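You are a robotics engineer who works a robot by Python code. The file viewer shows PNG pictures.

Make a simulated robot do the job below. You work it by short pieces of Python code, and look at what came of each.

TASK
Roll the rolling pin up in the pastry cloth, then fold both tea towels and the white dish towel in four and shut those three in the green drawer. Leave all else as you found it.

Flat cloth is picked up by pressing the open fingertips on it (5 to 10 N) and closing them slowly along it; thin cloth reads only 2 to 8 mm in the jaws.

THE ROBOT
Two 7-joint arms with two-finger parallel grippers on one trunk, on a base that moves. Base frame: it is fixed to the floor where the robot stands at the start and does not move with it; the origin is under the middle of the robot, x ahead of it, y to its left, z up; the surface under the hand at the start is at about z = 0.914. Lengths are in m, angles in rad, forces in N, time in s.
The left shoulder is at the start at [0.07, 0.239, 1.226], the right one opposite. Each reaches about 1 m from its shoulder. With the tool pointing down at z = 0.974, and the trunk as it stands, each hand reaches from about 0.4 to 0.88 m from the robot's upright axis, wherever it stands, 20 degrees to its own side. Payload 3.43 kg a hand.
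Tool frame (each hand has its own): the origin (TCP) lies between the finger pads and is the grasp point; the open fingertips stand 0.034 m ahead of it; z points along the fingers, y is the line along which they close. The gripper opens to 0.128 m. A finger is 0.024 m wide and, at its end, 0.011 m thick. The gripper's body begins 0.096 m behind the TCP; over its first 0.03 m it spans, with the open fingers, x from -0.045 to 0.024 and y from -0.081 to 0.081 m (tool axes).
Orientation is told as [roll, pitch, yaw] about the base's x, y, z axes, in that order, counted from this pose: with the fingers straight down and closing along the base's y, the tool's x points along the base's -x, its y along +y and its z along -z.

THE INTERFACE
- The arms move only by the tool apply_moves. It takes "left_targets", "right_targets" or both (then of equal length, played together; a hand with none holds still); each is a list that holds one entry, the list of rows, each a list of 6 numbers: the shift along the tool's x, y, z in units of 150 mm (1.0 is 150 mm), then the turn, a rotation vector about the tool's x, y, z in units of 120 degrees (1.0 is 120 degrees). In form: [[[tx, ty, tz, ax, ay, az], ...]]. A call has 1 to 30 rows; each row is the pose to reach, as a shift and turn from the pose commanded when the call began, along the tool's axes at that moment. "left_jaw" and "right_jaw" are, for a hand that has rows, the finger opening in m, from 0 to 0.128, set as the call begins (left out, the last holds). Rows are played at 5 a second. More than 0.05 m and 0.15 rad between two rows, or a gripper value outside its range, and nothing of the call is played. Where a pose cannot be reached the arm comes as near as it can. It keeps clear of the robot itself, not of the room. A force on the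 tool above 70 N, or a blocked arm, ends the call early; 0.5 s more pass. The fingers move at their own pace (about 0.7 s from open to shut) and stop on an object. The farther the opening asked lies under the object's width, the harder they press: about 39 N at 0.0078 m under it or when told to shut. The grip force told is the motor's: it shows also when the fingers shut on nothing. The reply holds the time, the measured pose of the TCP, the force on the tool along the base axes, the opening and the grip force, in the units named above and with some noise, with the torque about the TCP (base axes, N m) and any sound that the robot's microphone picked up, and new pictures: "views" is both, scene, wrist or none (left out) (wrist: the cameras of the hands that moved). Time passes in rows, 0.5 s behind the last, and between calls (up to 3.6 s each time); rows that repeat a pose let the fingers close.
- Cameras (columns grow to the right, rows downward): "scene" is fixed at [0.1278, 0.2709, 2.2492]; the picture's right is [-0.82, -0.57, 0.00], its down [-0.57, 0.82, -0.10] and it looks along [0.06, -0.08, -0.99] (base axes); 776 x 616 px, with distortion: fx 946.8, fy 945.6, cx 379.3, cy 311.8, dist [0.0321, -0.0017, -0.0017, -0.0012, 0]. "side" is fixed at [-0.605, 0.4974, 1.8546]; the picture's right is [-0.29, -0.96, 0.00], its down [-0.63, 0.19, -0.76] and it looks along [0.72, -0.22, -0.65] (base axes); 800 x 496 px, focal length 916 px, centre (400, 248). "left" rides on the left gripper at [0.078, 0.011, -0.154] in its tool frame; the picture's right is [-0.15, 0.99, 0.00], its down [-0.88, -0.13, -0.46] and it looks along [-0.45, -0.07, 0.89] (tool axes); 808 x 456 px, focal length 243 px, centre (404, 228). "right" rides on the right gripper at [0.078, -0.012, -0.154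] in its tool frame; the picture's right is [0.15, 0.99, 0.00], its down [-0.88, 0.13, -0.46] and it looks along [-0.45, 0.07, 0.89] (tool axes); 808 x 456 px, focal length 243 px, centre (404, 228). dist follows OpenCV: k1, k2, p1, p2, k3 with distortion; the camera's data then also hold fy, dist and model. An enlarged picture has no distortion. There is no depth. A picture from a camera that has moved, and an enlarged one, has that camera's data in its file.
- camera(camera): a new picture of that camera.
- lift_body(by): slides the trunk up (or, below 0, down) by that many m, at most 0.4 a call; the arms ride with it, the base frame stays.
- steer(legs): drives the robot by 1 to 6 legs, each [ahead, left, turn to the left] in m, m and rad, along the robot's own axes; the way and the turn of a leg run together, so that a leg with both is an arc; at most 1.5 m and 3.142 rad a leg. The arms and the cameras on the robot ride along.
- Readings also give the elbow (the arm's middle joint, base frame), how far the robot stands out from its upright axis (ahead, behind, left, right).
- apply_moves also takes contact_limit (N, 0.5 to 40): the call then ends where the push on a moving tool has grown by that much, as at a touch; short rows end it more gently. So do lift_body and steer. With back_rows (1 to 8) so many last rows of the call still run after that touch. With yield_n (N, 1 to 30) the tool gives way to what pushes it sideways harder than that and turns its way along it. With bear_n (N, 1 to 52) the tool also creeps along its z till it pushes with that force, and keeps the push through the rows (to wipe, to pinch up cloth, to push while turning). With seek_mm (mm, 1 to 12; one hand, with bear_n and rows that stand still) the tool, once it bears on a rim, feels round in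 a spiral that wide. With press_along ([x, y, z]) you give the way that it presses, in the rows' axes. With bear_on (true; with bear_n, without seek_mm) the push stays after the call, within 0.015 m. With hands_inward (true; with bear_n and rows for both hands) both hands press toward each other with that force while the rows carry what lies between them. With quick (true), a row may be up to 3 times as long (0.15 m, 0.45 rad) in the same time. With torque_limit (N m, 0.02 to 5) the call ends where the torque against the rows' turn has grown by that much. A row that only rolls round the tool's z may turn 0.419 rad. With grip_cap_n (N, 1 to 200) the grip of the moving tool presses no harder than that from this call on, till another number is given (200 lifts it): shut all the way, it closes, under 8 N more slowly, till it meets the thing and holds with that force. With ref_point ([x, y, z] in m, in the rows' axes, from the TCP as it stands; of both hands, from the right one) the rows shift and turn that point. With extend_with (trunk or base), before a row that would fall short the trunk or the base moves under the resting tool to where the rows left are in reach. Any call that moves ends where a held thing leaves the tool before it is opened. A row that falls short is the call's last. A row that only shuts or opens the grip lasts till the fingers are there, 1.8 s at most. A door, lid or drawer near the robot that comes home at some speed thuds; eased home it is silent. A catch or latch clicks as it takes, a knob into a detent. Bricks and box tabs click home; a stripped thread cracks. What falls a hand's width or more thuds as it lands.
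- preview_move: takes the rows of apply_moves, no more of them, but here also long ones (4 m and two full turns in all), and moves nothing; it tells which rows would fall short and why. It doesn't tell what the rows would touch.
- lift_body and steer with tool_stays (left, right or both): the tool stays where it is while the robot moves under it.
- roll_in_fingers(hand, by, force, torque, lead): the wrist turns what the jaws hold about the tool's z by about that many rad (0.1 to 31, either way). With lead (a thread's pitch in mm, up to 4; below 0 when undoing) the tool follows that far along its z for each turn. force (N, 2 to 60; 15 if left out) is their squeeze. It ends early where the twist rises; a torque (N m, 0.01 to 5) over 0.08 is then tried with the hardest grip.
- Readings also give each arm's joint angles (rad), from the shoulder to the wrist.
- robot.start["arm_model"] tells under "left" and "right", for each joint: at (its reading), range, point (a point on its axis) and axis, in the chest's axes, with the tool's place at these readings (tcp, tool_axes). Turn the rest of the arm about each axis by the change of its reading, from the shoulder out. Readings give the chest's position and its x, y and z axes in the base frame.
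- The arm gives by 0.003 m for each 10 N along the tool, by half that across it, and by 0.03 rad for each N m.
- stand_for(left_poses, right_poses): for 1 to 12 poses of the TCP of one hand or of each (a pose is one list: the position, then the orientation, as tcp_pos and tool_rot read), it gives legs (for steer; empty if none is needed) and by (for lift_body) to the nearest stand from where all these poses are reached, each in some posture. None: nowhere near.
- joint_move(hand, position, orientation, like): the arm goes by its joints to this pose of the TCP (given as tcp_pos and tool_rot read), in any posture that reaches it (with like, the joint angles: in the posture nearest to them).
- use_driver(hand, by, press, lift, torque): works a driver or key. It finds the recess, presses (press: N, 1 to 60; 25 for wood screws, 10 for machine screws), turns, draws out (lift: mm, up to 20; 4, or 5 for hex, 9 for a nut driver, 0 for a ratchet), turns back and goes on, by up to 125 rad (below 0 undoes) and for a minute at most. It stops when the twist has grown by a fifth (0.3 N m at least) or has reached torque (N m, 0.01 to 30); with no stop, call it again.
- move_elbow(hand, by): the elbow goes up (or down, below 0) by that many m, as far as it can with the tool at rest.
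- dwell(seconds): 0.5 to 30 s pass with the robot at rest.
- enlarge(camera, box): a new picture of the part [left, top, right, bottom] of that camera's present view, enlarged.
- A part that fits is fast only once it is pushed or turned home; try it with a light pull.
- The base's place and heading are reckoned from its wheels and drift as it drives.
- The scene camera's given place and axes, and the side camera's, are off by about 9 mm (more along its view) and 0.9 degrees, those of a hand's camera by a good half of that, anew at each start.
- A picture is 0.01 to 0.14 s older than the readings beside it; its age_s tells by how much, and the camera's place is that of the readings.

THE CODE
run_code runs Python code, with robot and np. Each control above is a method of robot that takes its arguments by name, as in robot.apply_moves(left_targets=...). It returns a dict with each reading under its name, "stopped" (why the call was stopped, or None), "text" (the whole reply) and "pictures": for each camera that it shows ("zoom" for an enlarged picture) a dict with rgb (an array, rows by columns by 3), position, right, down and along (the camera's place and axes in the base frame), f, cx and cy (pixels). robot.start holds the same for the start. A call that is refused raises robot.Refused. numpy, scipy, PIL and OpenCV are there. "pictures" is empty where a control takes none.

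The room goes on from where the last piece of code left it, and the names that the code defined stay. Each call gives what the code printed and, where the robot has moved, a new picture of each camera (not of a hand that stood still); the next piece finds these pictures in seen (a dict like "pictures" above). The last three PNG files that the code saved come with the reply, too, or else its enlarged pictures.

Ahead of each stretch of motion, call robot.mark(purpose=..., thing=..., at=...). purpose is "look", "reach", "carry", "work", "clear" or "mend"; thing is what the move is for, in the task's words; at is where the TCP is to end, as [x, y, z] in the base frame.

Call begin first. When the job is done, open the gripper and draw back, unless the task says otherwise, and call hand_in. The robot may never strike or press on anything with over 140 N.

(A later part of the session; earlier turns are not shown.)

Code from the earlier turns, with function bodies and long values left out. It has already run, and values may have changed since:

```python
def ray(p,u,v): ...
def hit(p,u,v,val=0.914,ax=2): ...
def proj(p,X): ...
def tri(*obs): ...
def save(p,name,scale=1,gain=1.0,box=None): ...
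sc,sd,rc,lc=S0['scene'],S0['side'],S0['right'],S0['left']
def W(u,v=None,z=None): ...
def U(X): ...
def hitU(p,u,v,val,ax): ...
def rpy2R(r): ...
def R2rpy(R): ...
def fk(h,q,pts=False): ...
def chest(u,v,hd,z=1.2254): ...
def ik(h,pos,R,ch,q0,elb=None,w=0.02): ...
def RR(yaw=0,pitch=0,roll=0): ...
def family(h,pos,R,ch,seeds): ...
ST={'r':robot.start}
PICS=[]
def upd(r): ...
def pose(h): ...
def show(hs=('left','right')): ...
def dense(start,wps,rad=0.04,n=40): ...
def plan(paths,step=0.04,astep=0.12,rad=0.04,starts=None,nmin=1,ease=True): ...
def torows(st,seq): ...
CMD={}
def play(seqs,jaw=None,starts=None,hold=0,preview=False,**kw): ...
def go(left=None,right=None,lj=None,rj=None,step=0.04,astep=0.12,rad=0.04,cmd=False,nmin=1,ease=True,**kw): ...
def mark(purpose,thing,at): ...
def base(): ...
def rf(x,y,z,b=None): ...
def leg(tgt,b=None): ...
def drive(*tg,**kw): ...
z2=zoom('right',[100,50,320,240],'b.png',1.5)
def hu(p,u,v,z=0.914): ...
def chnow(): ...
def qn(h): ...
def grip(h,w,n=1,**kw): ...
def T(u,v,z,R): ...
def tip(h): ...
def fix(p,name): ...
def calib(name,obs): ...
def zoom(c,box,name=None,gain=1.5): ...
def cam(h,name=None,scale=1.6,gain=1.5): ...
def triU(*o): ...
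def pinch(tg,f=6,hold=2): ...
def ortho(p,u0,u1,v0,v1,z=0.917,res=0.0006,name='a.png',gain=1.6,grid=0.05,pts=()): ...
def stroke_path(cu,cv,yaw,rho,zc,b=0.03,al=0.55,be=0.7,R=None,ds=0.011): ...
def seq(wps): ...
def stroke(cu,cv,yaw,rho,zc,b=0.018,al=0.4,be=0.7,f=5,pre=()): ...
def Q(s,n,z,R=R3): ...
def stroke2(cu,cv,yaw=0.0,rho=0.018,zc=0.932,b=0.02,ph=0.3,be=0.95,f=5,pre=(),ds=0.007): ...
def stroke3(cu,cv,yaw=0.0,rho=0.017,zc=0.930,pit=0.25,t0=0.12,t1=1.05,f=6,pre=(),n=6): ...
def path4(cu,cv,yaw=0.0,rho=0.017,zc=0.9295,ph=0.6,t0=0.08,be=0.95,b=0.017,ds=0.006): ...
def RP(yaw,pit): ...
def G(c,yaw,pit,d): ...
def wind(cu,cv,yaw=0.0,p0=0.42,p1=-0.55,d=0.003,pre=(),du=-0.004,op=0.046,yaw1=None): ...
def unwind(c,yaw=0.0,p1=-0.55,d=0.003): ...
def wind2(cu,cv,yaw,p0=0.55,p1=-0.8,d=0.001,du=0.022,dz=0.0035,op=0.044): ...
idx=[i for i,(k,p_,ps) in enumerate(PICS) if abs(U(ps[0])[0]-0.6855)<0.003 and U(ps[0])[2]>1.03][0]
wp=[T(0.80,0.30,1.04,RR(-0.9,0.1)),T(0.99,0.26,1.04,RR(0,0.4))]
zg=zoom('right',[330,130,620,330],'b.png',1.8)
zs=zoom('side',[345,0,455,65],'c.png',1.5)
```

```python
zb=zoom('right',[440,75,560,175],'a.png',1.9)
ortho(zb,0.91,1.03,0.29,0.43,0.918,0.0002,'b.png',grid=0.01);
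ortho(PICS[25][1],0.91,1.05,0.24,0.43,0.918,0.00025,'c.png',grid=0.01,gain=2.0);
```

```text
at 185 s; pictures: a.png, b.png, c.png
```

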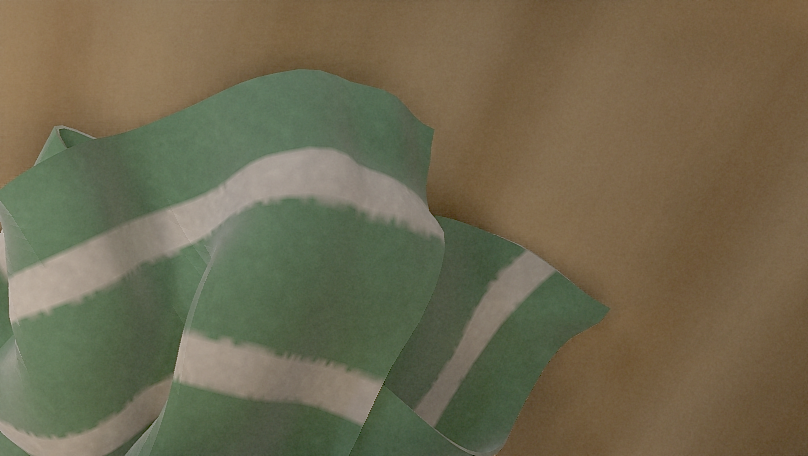

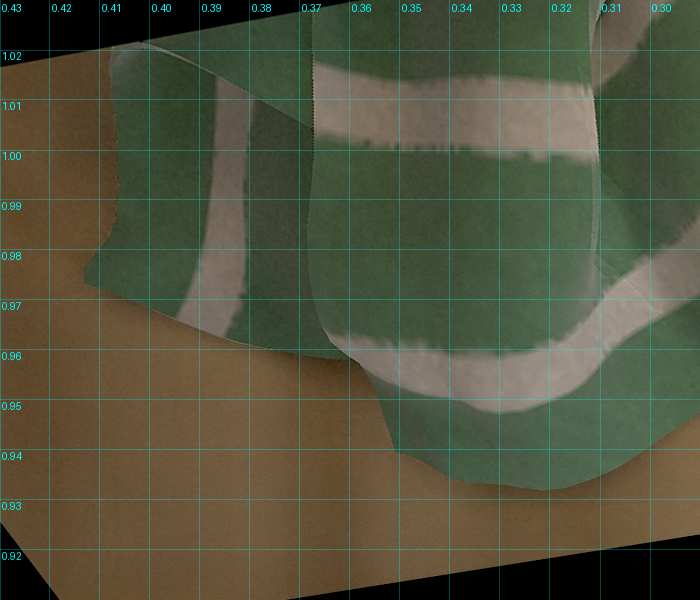

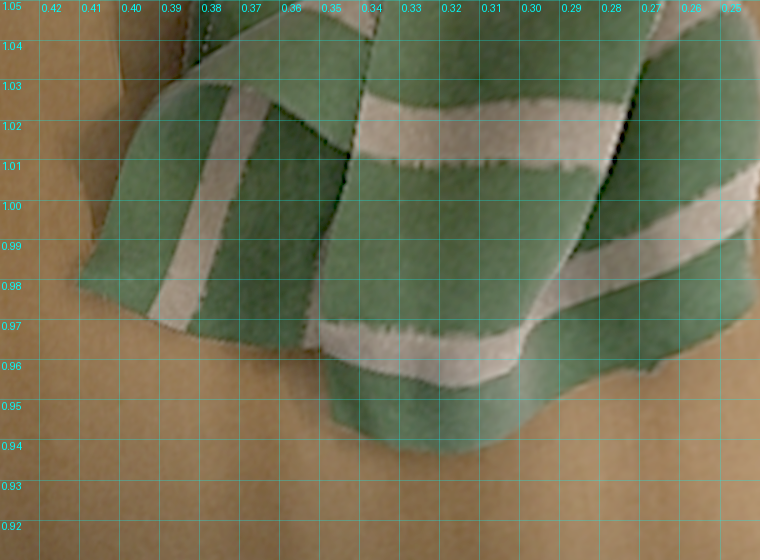

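```python
Ra=RR(-np.pi+0.02,0.24,0.03)
wp=[T(0.96,0.29,1.04,RR(-1.6,0.3)),T(0.93,0.338,1.0,Ra),T(0.945,0.342,0.928,Ra)]
print(go(right=wp,preview=True))
mark('reach','green tea towel',wp[-1][0])
r=go(right=wp,step=0.025,astep=0.148,rad=0.03,rj=0.04,ease=False);show(['right'])
za=zoom('right',[320,120,500,280],'a.png',1.9)
zs=zoom('side',[345,10,455,75],'c.png',1.5)
```

```text
every row is in reach
right tcp [0.9368 0.3417 0.9616] z-ax [ 0.236  0.031 -0.971] y-ax [ 0.018 -0.999 -0.027] F [ 0.8 -0.4  0. ] w 0.04 grip 0.0 elb [0.751 0.018 1.207] q [1.536, 0.22, -1.58, 0.752, -1.805, 1.435, 1.29]
base [ 0.184 -0.098] 0.744 chest z 1.2221 t 190.4
  > right joints allow a turn about the tool's z of: [1.745, -4.189]
at 191 s; pictures: scene, right, side, a.png, c.png
```

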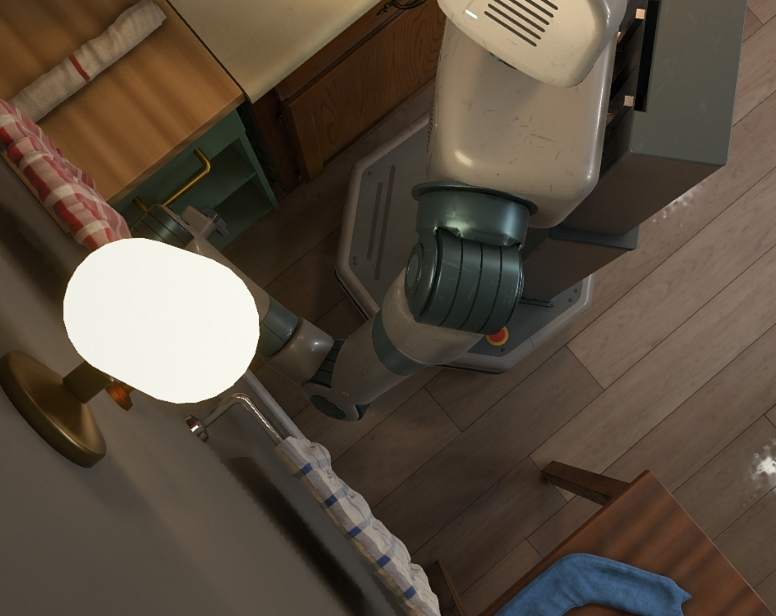

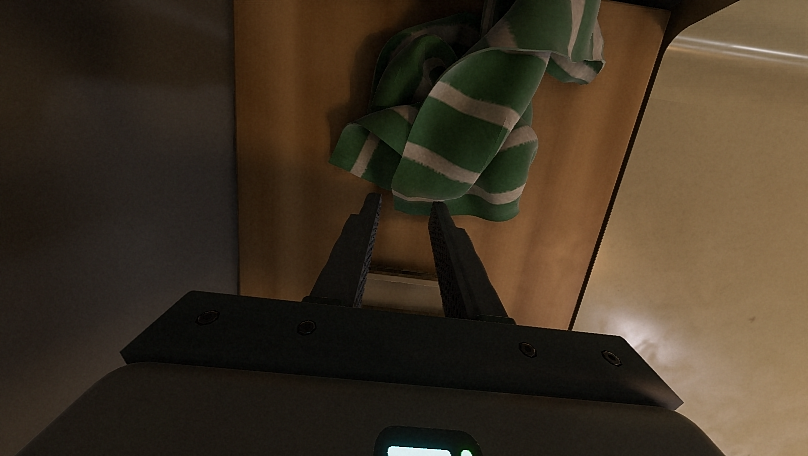

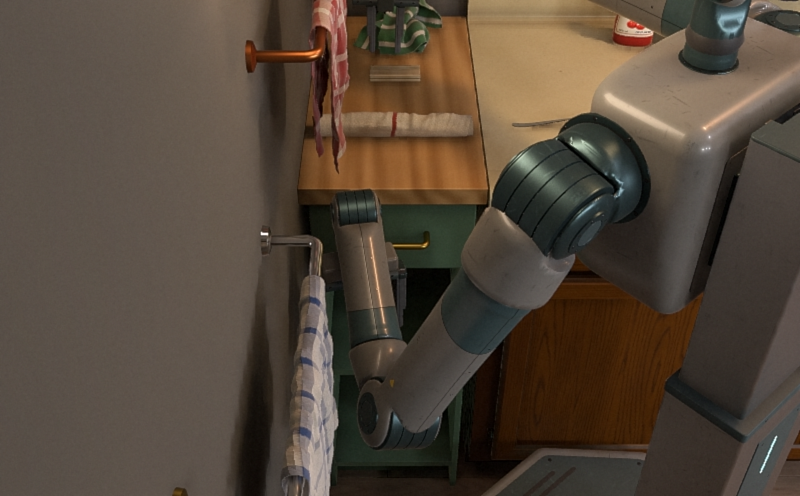

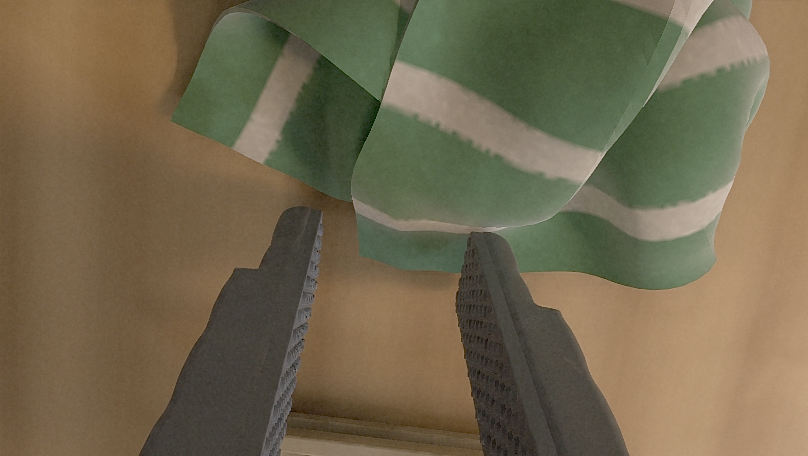

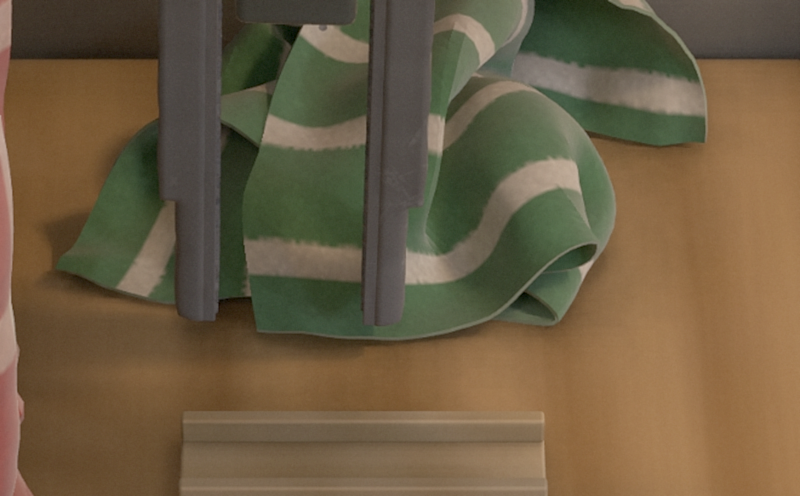

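```python
r=pinch({'right':T(0.948,0.341,0.9205,Ra)},f=6)
if ST['r']['right_width']>0.0006:
    wp=[T(0.945,0.335,0.98,Ra),T(0.93,0.29,1.06,RR(-np.pi+0.3,0.3))]
    mark('carry','green tea towel',wp[-1][0])
    r=go(right=wp,step=0.03);show(['right'])
cam('right','a.png')
zs=zoom('side',[320,0,490,100],'c.png',1.5)
```

```text
right tcp [0.9407 0.3418 0.9505] z-ax [ 0.238  0.031 -0.971] y-ax [ 0.018 -0.999 -0.027] F [-0.5 -1.3  6.2] w 0.04 grip 0.8 elb [0.748 0.022 1.201] q [1.52, 0.206, -1.583, 0.714, -1.81, 1.414, 1.267]
base [ 0.1839 -0.0981] 0.744 chest z 1.2223 t 191.6
  > right joints allow a turn about the tool's z of: [1.745, -4.189]
right tcp [0.9414 0.3403 0.95  ] z-ax [ 0.24   0.027 -0.97 ] y-ax [ 0.017 -1.    -0.023] F [ 0.2 -3.1  5.8] w 0.0008 grip 38.7 elb [0.748 0.021 1.2  ] q [1.52, 0.209, -1.585, 0.719, -1.812, 1.417, 1.269]
base [ 0.184 -0.098] 0.744 chest z 1.2221 t 193.5
  > right joints allow a turn about the tool's z of: [1.745, -4.189]
right tcp [0.9209 0.2898 1.0893] z-ax [ 0.295  0.006 -0.955] y-ax [ 0.282 -0.956  0.081] F [ 0.9 -0.3 -0.2] w 0.0008 grip 39.5 elb [ 0.783 -0.045  1.281] q [1.716, 0.38, -1.58, 1.101, -1.772, 1.63, 1.152]
base [ 0.184  -0.0981] 0.744 chest z 1.2221 t 195.5
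  > right joints allow a turn about the tool's z of: [1.92, -4.014]
at 196 s; pictures: scene, right, side, a.png, c.png
```

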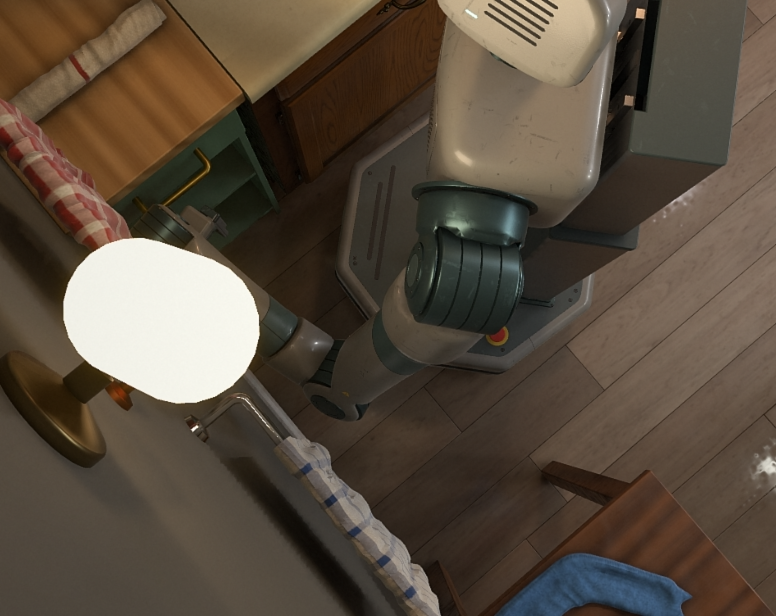

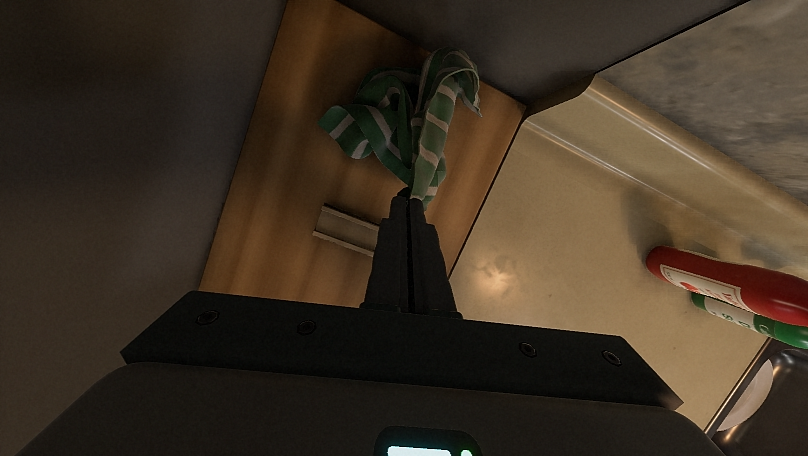

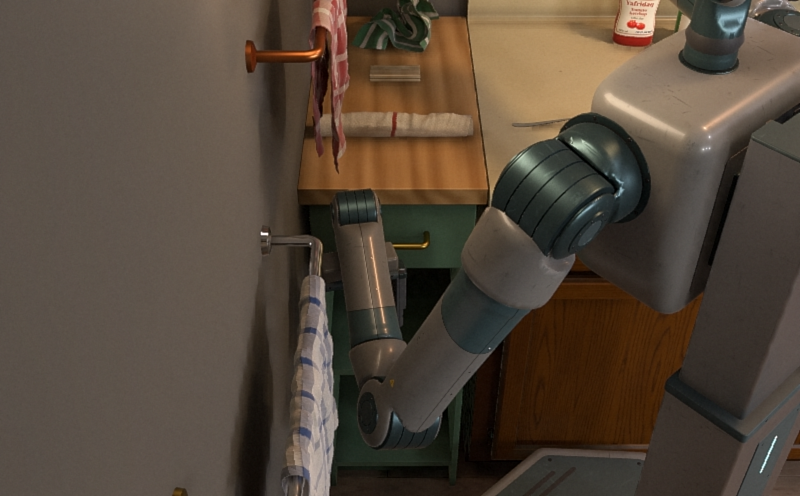

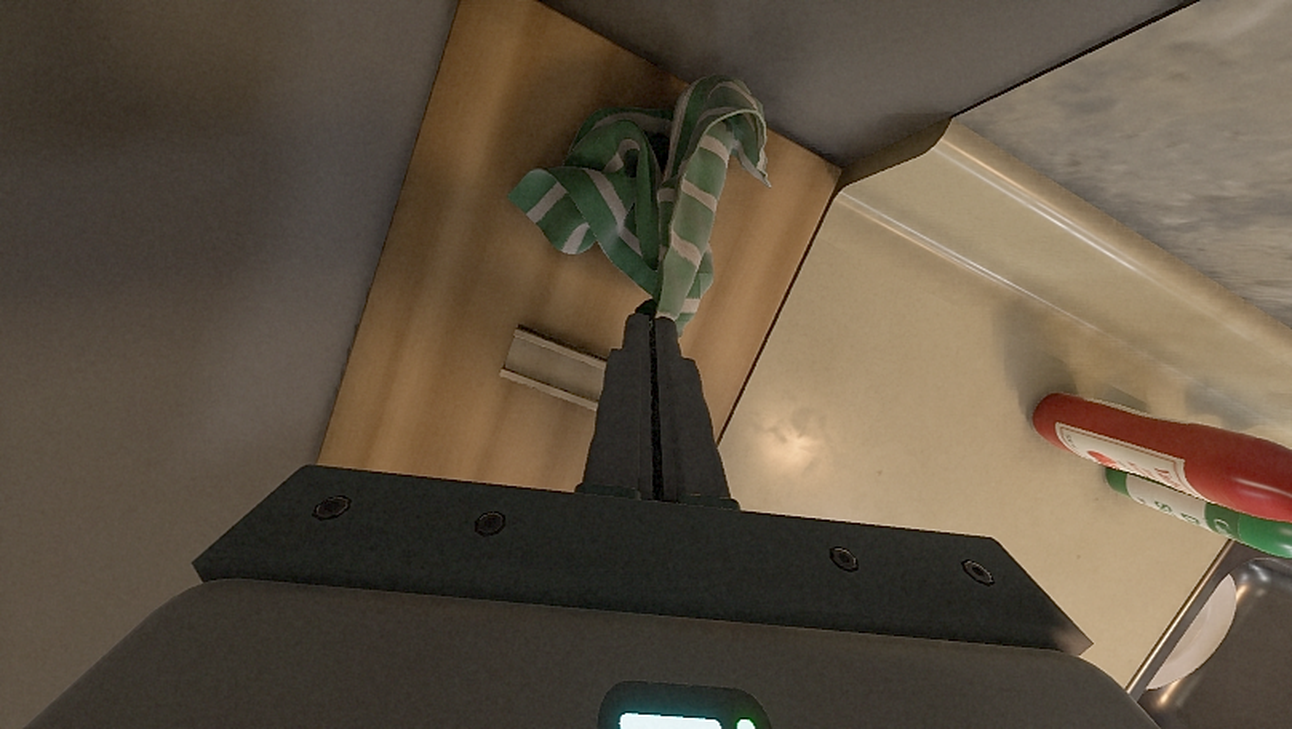

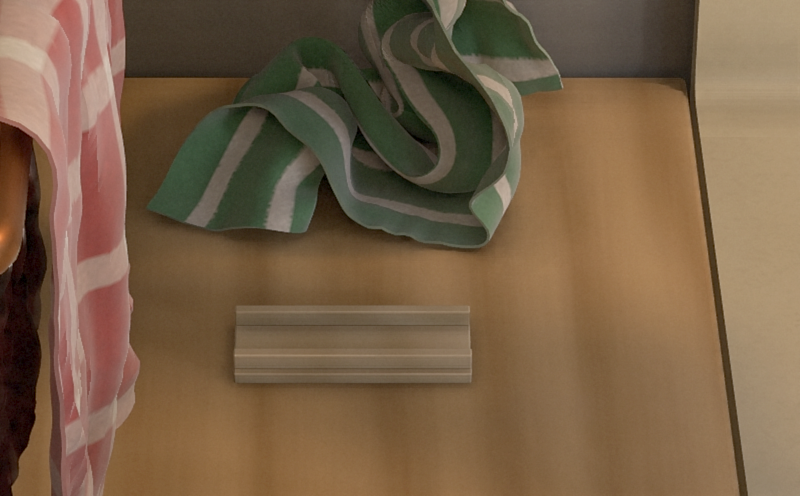

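```python
hd=base()[2];l0=U(pose('left')[0]);l1=rf(0.33,0.24,0.66)
Rw=[T(0.91,0.13,1.03,RR(-2.55,0.35)),T(0.865,-0.10,1.0,RR(-2.1,0.3)),T(0.80,-0.43,0.98,RR(-np.pi/2,0.15))]
Lw=[(l0+(l1-l0)*s,RR(0.297+(hd-0.297)*s,0.05*s)) for s in (0.3,0.65,1)]
print(go(right=Rw,left=Lw,preview=True))
mark('carry','green tea towel',Rw[-1][0])
r=go(right=Rw,left=Lw,step=0.035,rad=0.08);show()
cam('right','a.png')
zs=zoom('side',[460,0,720,150],'c.png',1.5)
```

```text
every row is in reach
left tcp [0.2633 0.3014 0.6604] z-ax [ 0.051 -0.003 -0.999] y-ax [-0.677  0.735 -0.037] F [ 0.3 -0.6  0.1] w 0.128 grip 0.1 elb [-0.083  0.265  0.847] q [-0.12, 0.543, -0.459, 2.203, 0.438, -1.752, 0.677]
right tcp [ 0.7962 -0.4306  1.0141] z-ax [ 0.146 -0.004 -0.989] y-ax [0.989 0.003 0.146] F [ 0.2  0.2 -0.2] w 0.0008 grip 39.2 elb [ 0.505 -0.641  1.184] q [1.759, 2.152, -1.564, 2.192, -1.667, 1.662, -0.798]
base [ 0.184 -0.098] 0.744 chest z 1.222 t 201.7
  > left joints allow a turn about the tool's z of: [5.061, -2.269]
  > right joints allow a turn about the tool's z of: [3.84, -2.094]
at 202 s; pictures: scene, right, left, side, a.png, c.png
```

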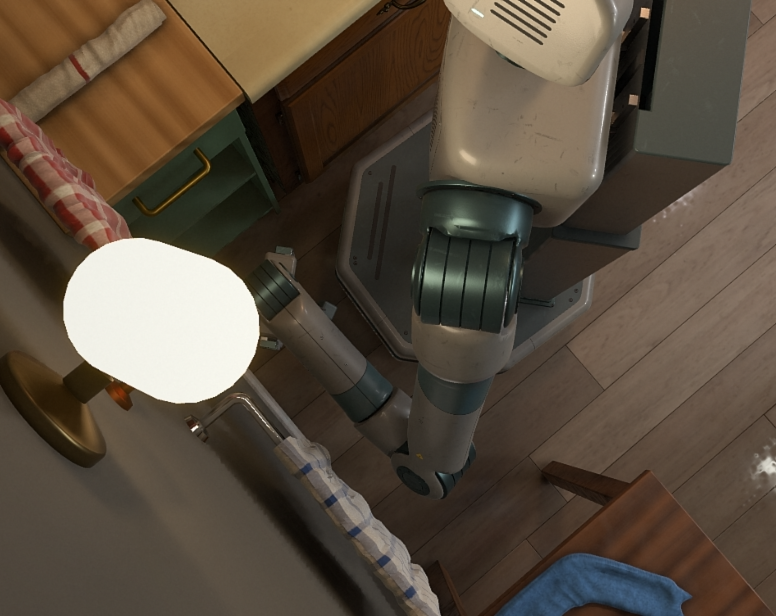

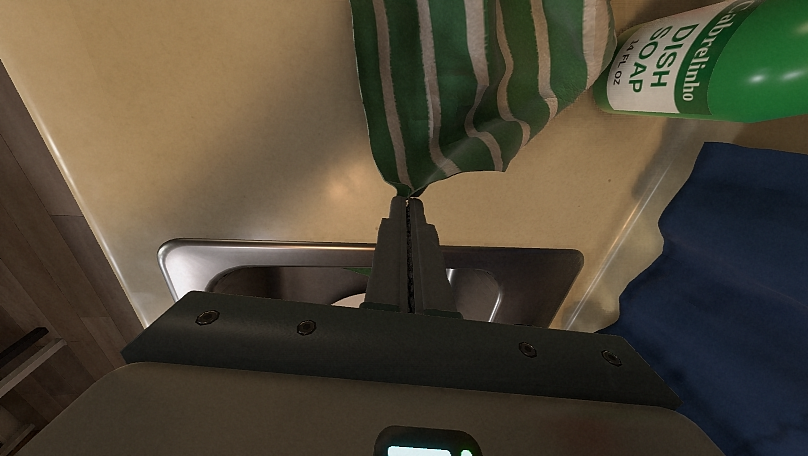

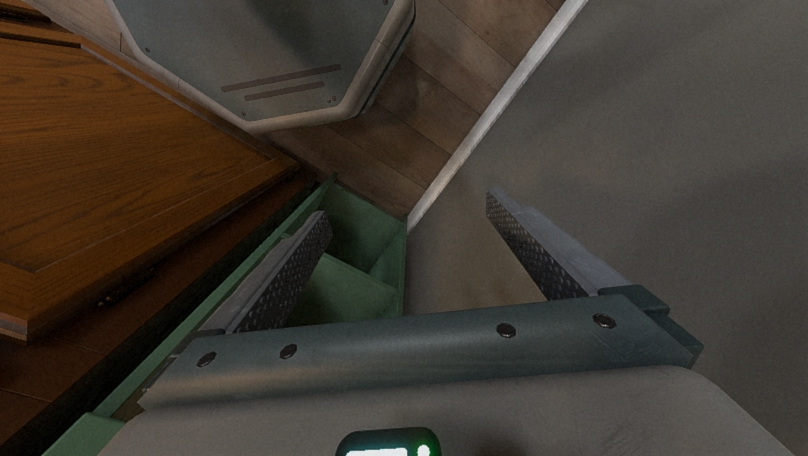

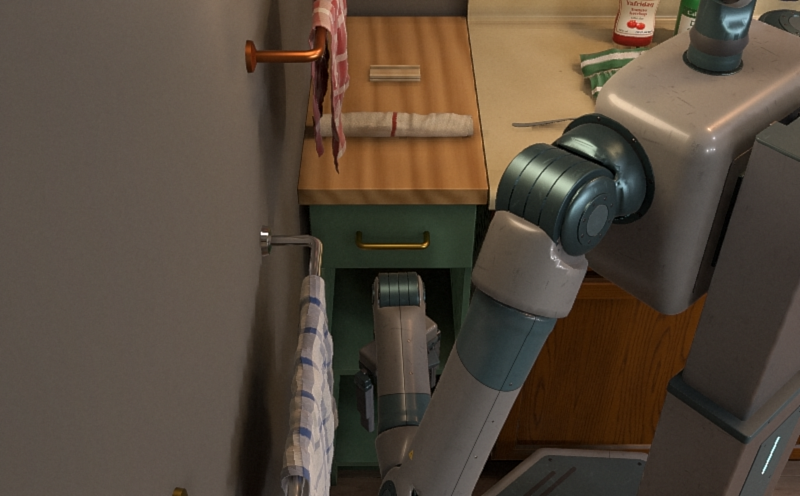

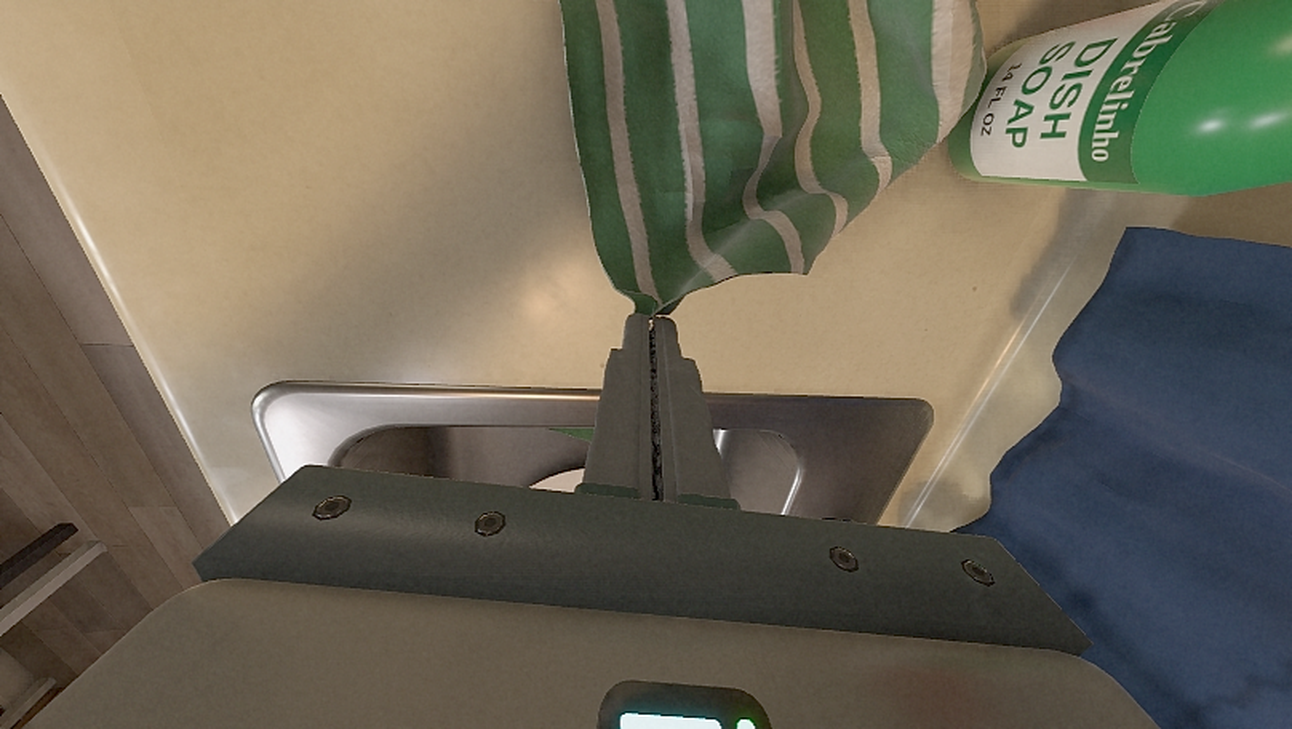

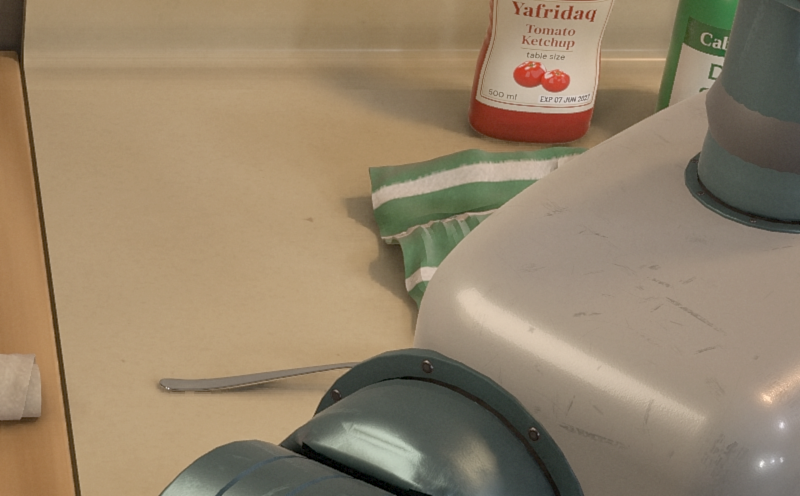

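```python
pb=cam('right')
za=zoom('right',[600,120,808,456],'a.png',2.0)
print([hitU(pb,u,v,1.09,0) for u,v in [(705,142),(660,222),(598,332),(808,153),(808,456)]])
print('sink',hu(pb,160,243),hu(pb,583,252),'soap',hu(pb,598,95))
zoom('side',[720,0,800,50],'b.png',1.6)
ortho(pb,0.45,1.15,-0.62,-0.15,0.916,0.0008,'c.png');
```

```text
[array([ 1.09  , -0.343 ,  0.9623]), array([ 1.09  , -0.4263,  0.9702]), array([ 1.09  , -0.5844,  0.985 ]), array([ 1.09  , -0.3412,  1.0242]), array([ 1.09  , -0.5324,  1.1324])]
sink [ 0.5635 -0.5202  0.914 ] [ 1.0861 -0.5036  0.914 ] soap [ 0.9963 -0.3165  0.914 ]
at 202 s; pictures: a.png, b.png, c.png
```

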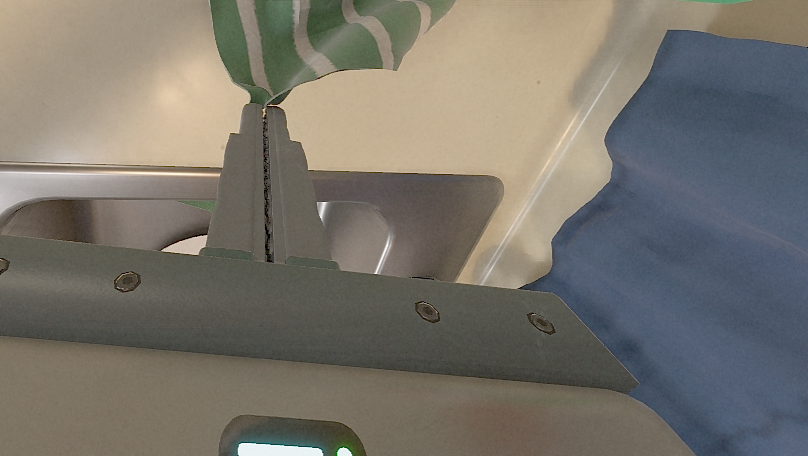

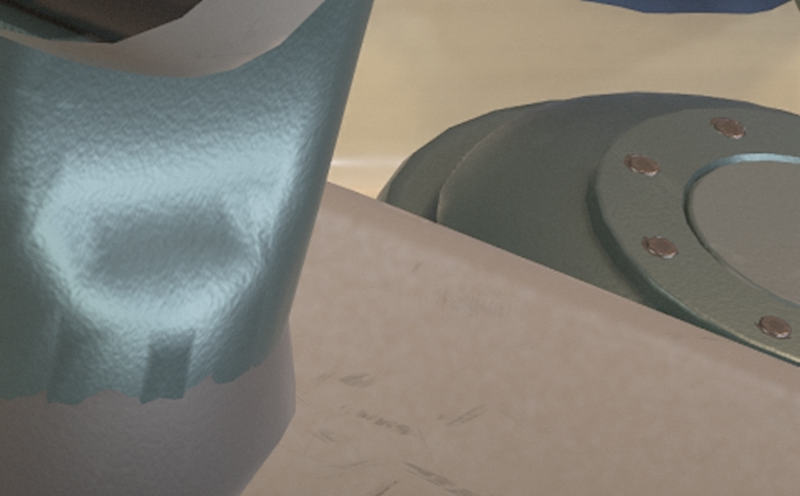

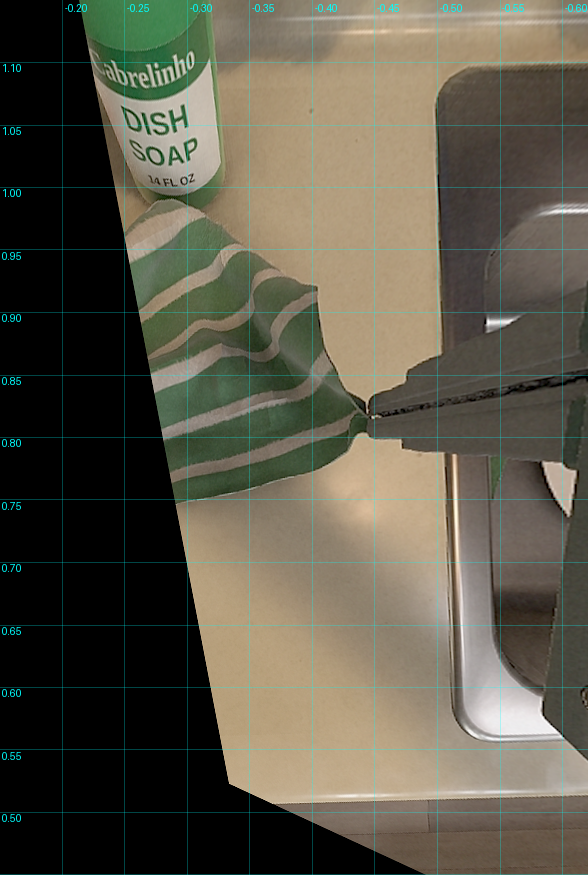

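```python
mark('carry','green tea towel',U(pose('right')[0]))
r=drive((0.07,-0.29,0.0),tool_stays='right');show()
cam('left','a.png')
```

```text
left tcp [ 0.4082 -0.0577  0.6603] z-ax [ 0.036 -0.034 -0.999] y-ax [ 0.024  0.999 -0.033] F [-0.3 -0.1 -0.7] w 0.128 grip 0.1 elb [0.134 0.156 0.846] q [-0.124, 0.543, -0.463, 2.213, 0.429, -1.759, 0.681]
right tcp [ 0.7937 -0.4459  1.0143] z-ax [ 0.151 -0.005 -0.988] y-ax [ 0.988 -0.02   0.151] F [-0.1 -0.3 -0.2] w 0.0008 grip 39.7 elb [ 0.532 -0.701  1.252] q [1.653, 0.459, -1.63, 1.431, -1.623, 1.471, -0.592]
base [ 0.0715 -0.2935] -0.019 chest z 1.2208 t 208.6
at 209 s; pictures: scene, right, left, side, a.png
```

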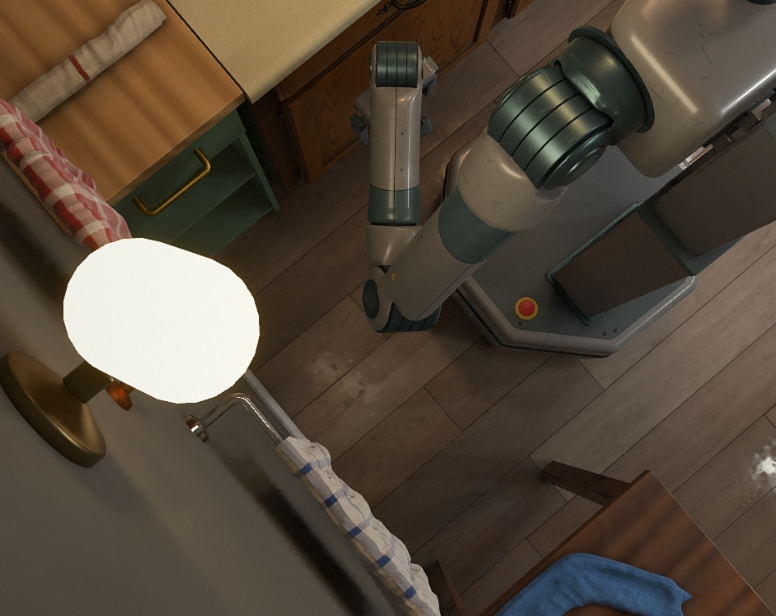

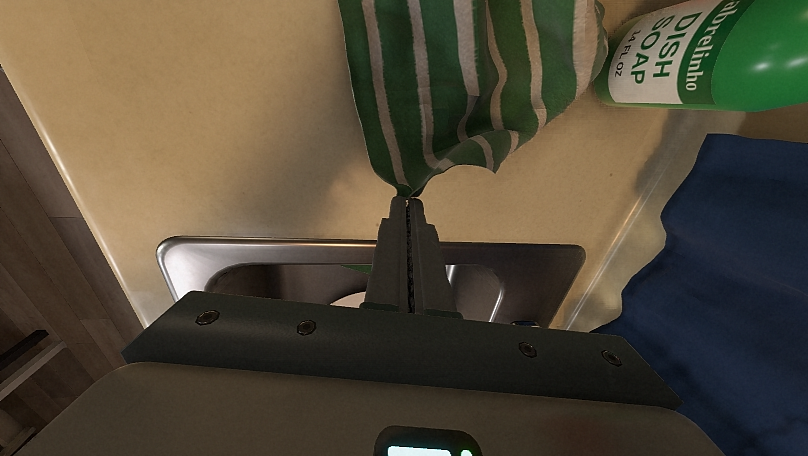

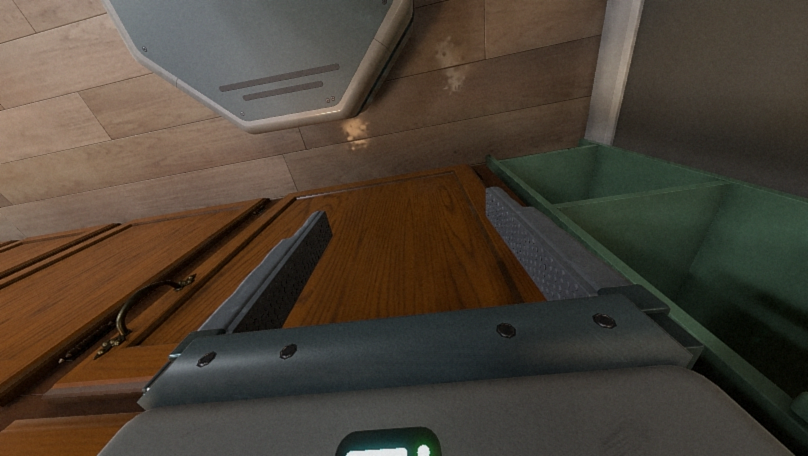

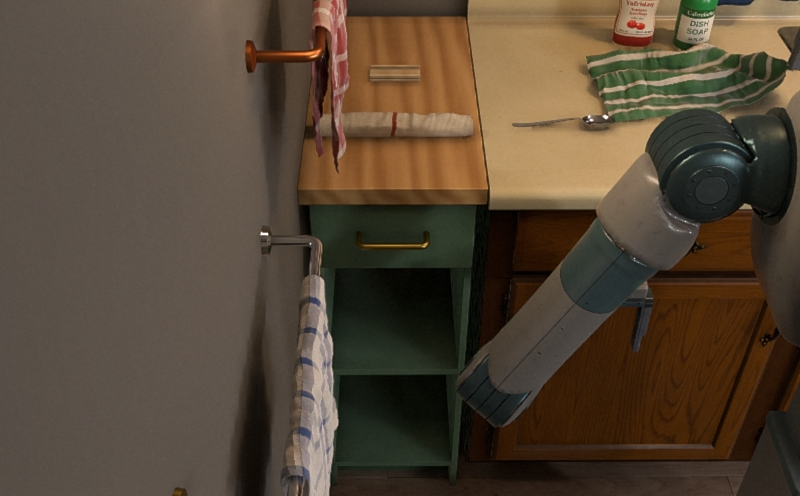

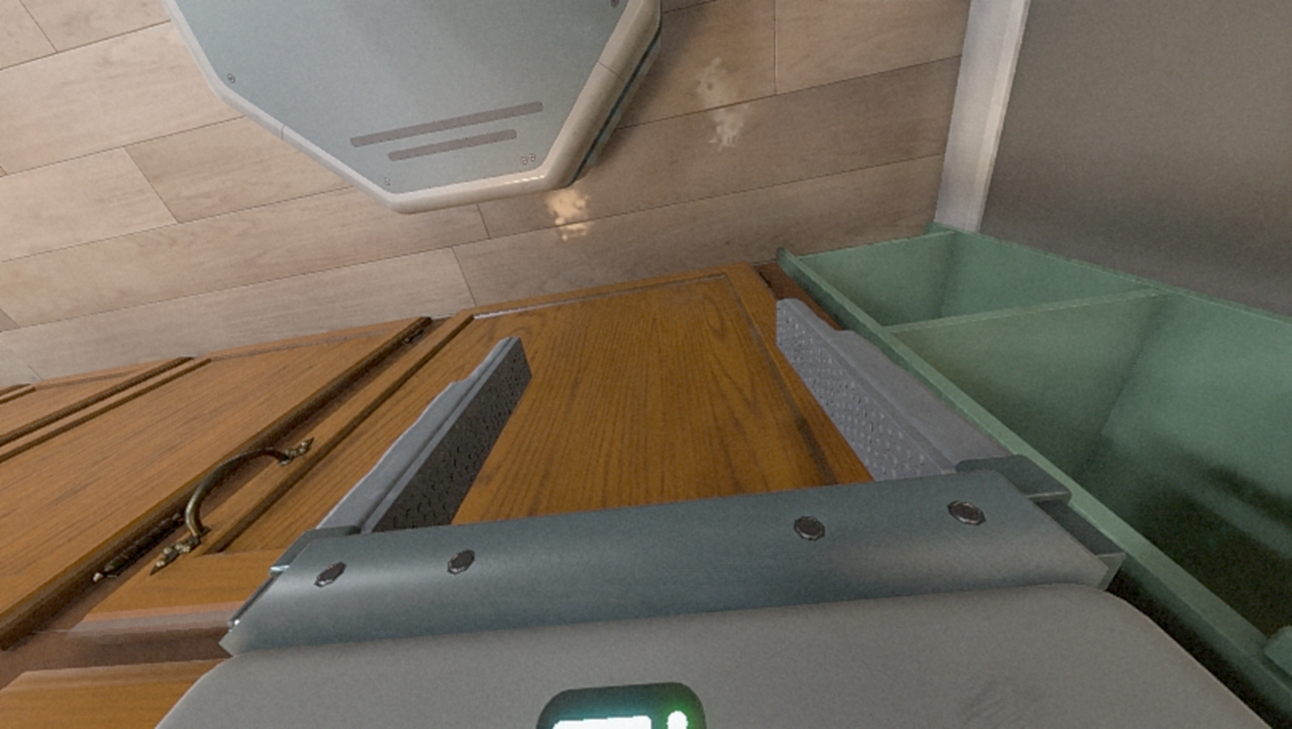

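```python
ps=cam('side','side.png'); pc=cam('scene','scene.png'); pr=cam('right','right.png')
show(['left','right'])
```

```text
left tcp [ 0.4082 -0.0577  0.6603] z-ax [ 0.036 -0.034 -0.999] y-ax [ 0.024  0.999 -0.033] F [-0.3 -0.1 -0.7] w 0.128 grip 0.1 elb [0.134 0.156 0.846] q [-0.124, 0.543, -0.463, 2.213, 0.429, -1.759, 0.681]
right tcp [ 0.7937 -0.4459  1.0143] z-ax [ 0.151 -0.005 -0.988] y-ax [ 0.988 -0.02   0.151] F [-0.1 -0.3 -0.2] w 0.0008 grip 39.7 elb [ 0.532 -0.701  1.252] q [1.653, 0.459, -1.63, 1.431, -1.623, 1.471, -0.592]
base [ 0.0715 -0.2935] -0.019 chest z 1.2208 t 208.6
at 209 s; pictures: side.png, scene.png, right.png
```

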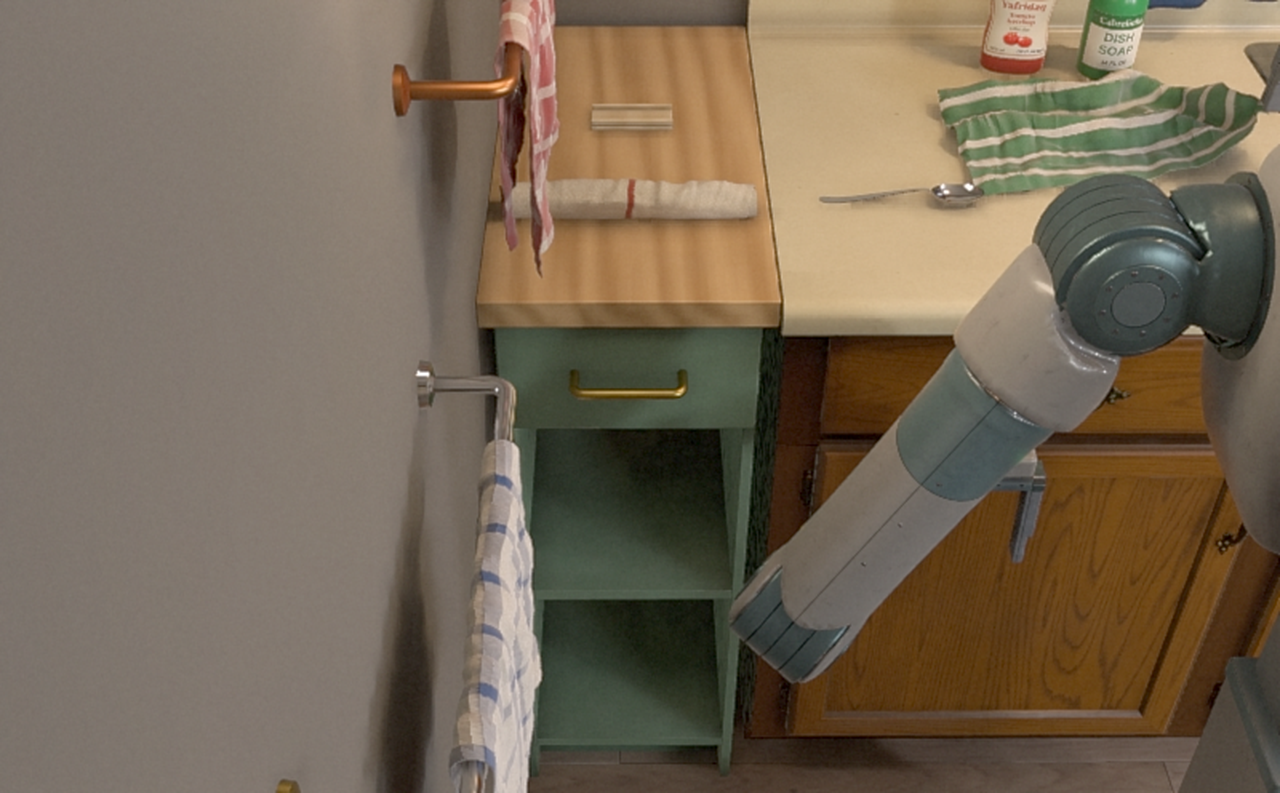

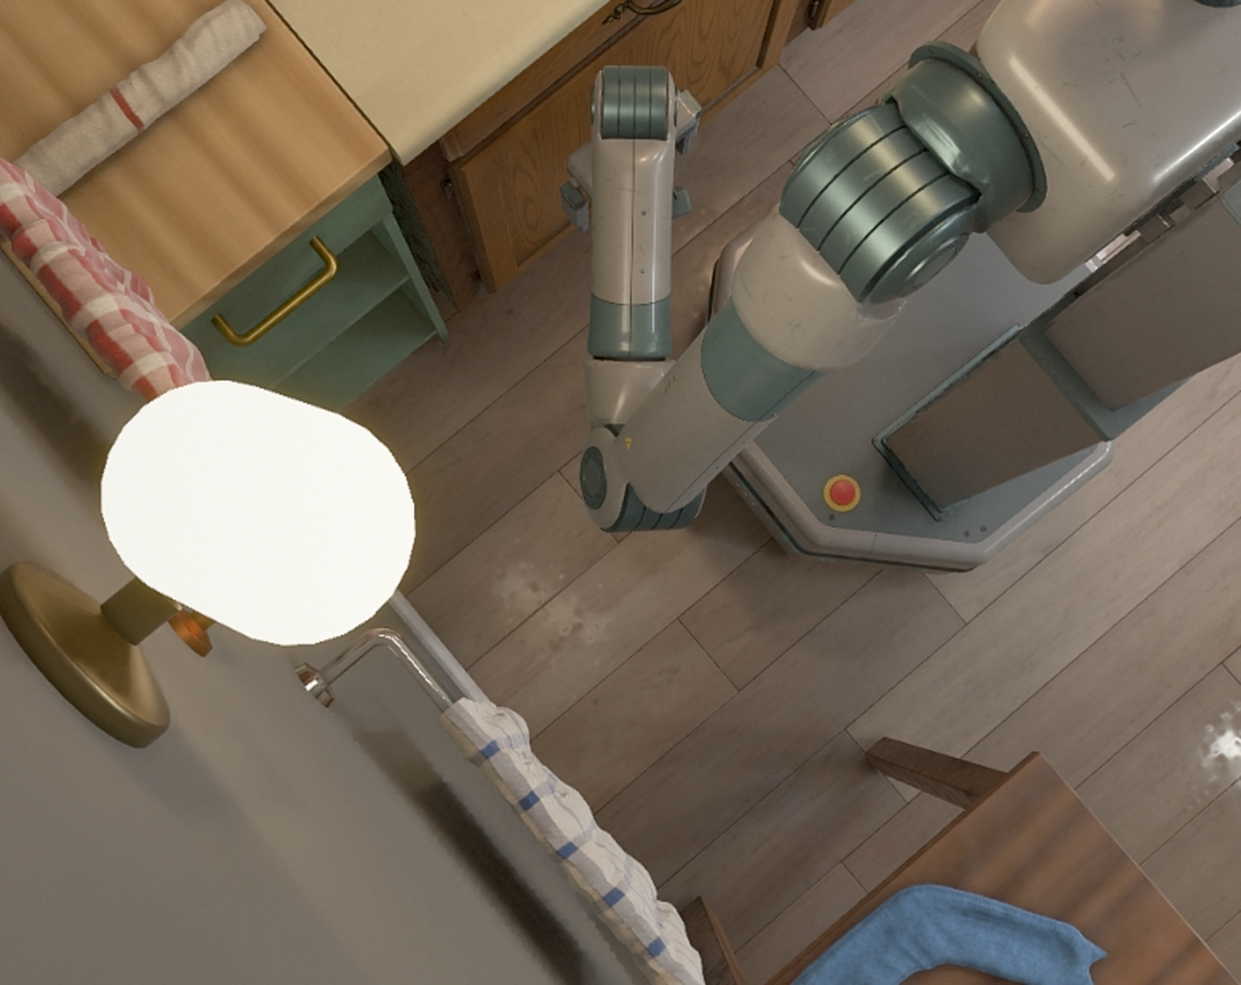

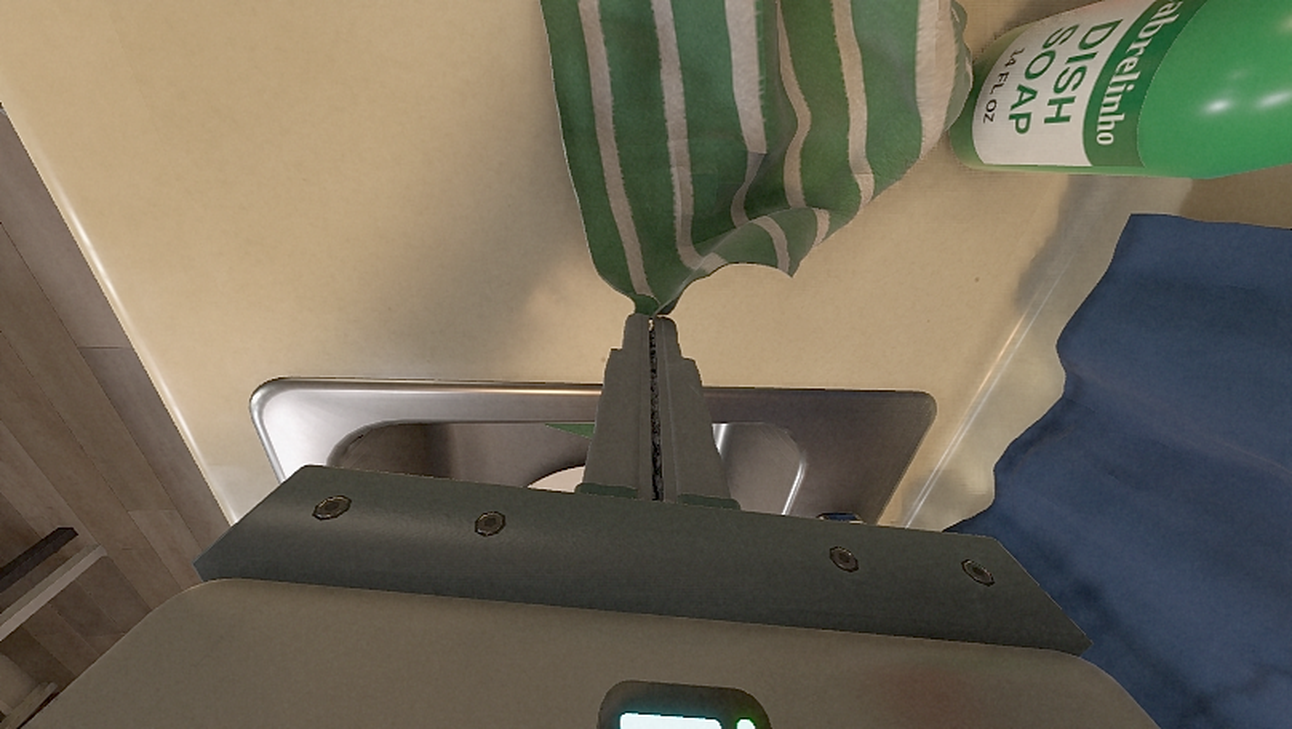

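```python
mark('reach','green striped tea towel',(0.41,-0.06,0.87))
r=upd(robot.lift_body(by=0.2,tool_stays='right'));CMD.clear();show()
print(go(left=[((0.40,-0.05,1.0),RR(0,0.25)),((0.50,-0.04,1.16),RR(0,0.7))],preview=True))
```

```text
left tcp [ 0.409  -0.0576  0.86  ] z-ax [ 0.037 -0.032 -0.999] y-ax [ 0.024  0.999 -0.031] F [-0.4 -0.  -0.4] w 0.128 grip 0.1 elb [0.134 0.156 1.046] q [-0.122, 0.545, -0.464, 2.215, 0.428, -1.759, 0.682]
right tcp [ 0.7939 -0.4458  1.0138] z-ax [ 0.151 -0.005 -0.988] y-ax [ 0.988 -0.022  0.151] F [-0.3 -0.6 -0.2] w 0.0008 grip 39.0 elb [ 0.532 -0.683  1.342] q [1.388, 0.415, -1.733, 1.326, -1.813, 1.215, -0.588]
base [ 0.0714 -0.2934] -0.019 chest z 1.4205 t 212.3
left hand would fall short: row 4, 5, 6, 7, 8, 9, 10 (row 4: joint 4 at its end (1 is at the shoulder); short by 0.028 m and 0.052 rad; the last pose is in reach with the trunk moved by -0.35 m; with extend_with the robot looks for a place from which the rows are in reach)
at 212 s; pictures: scene, left, side
```

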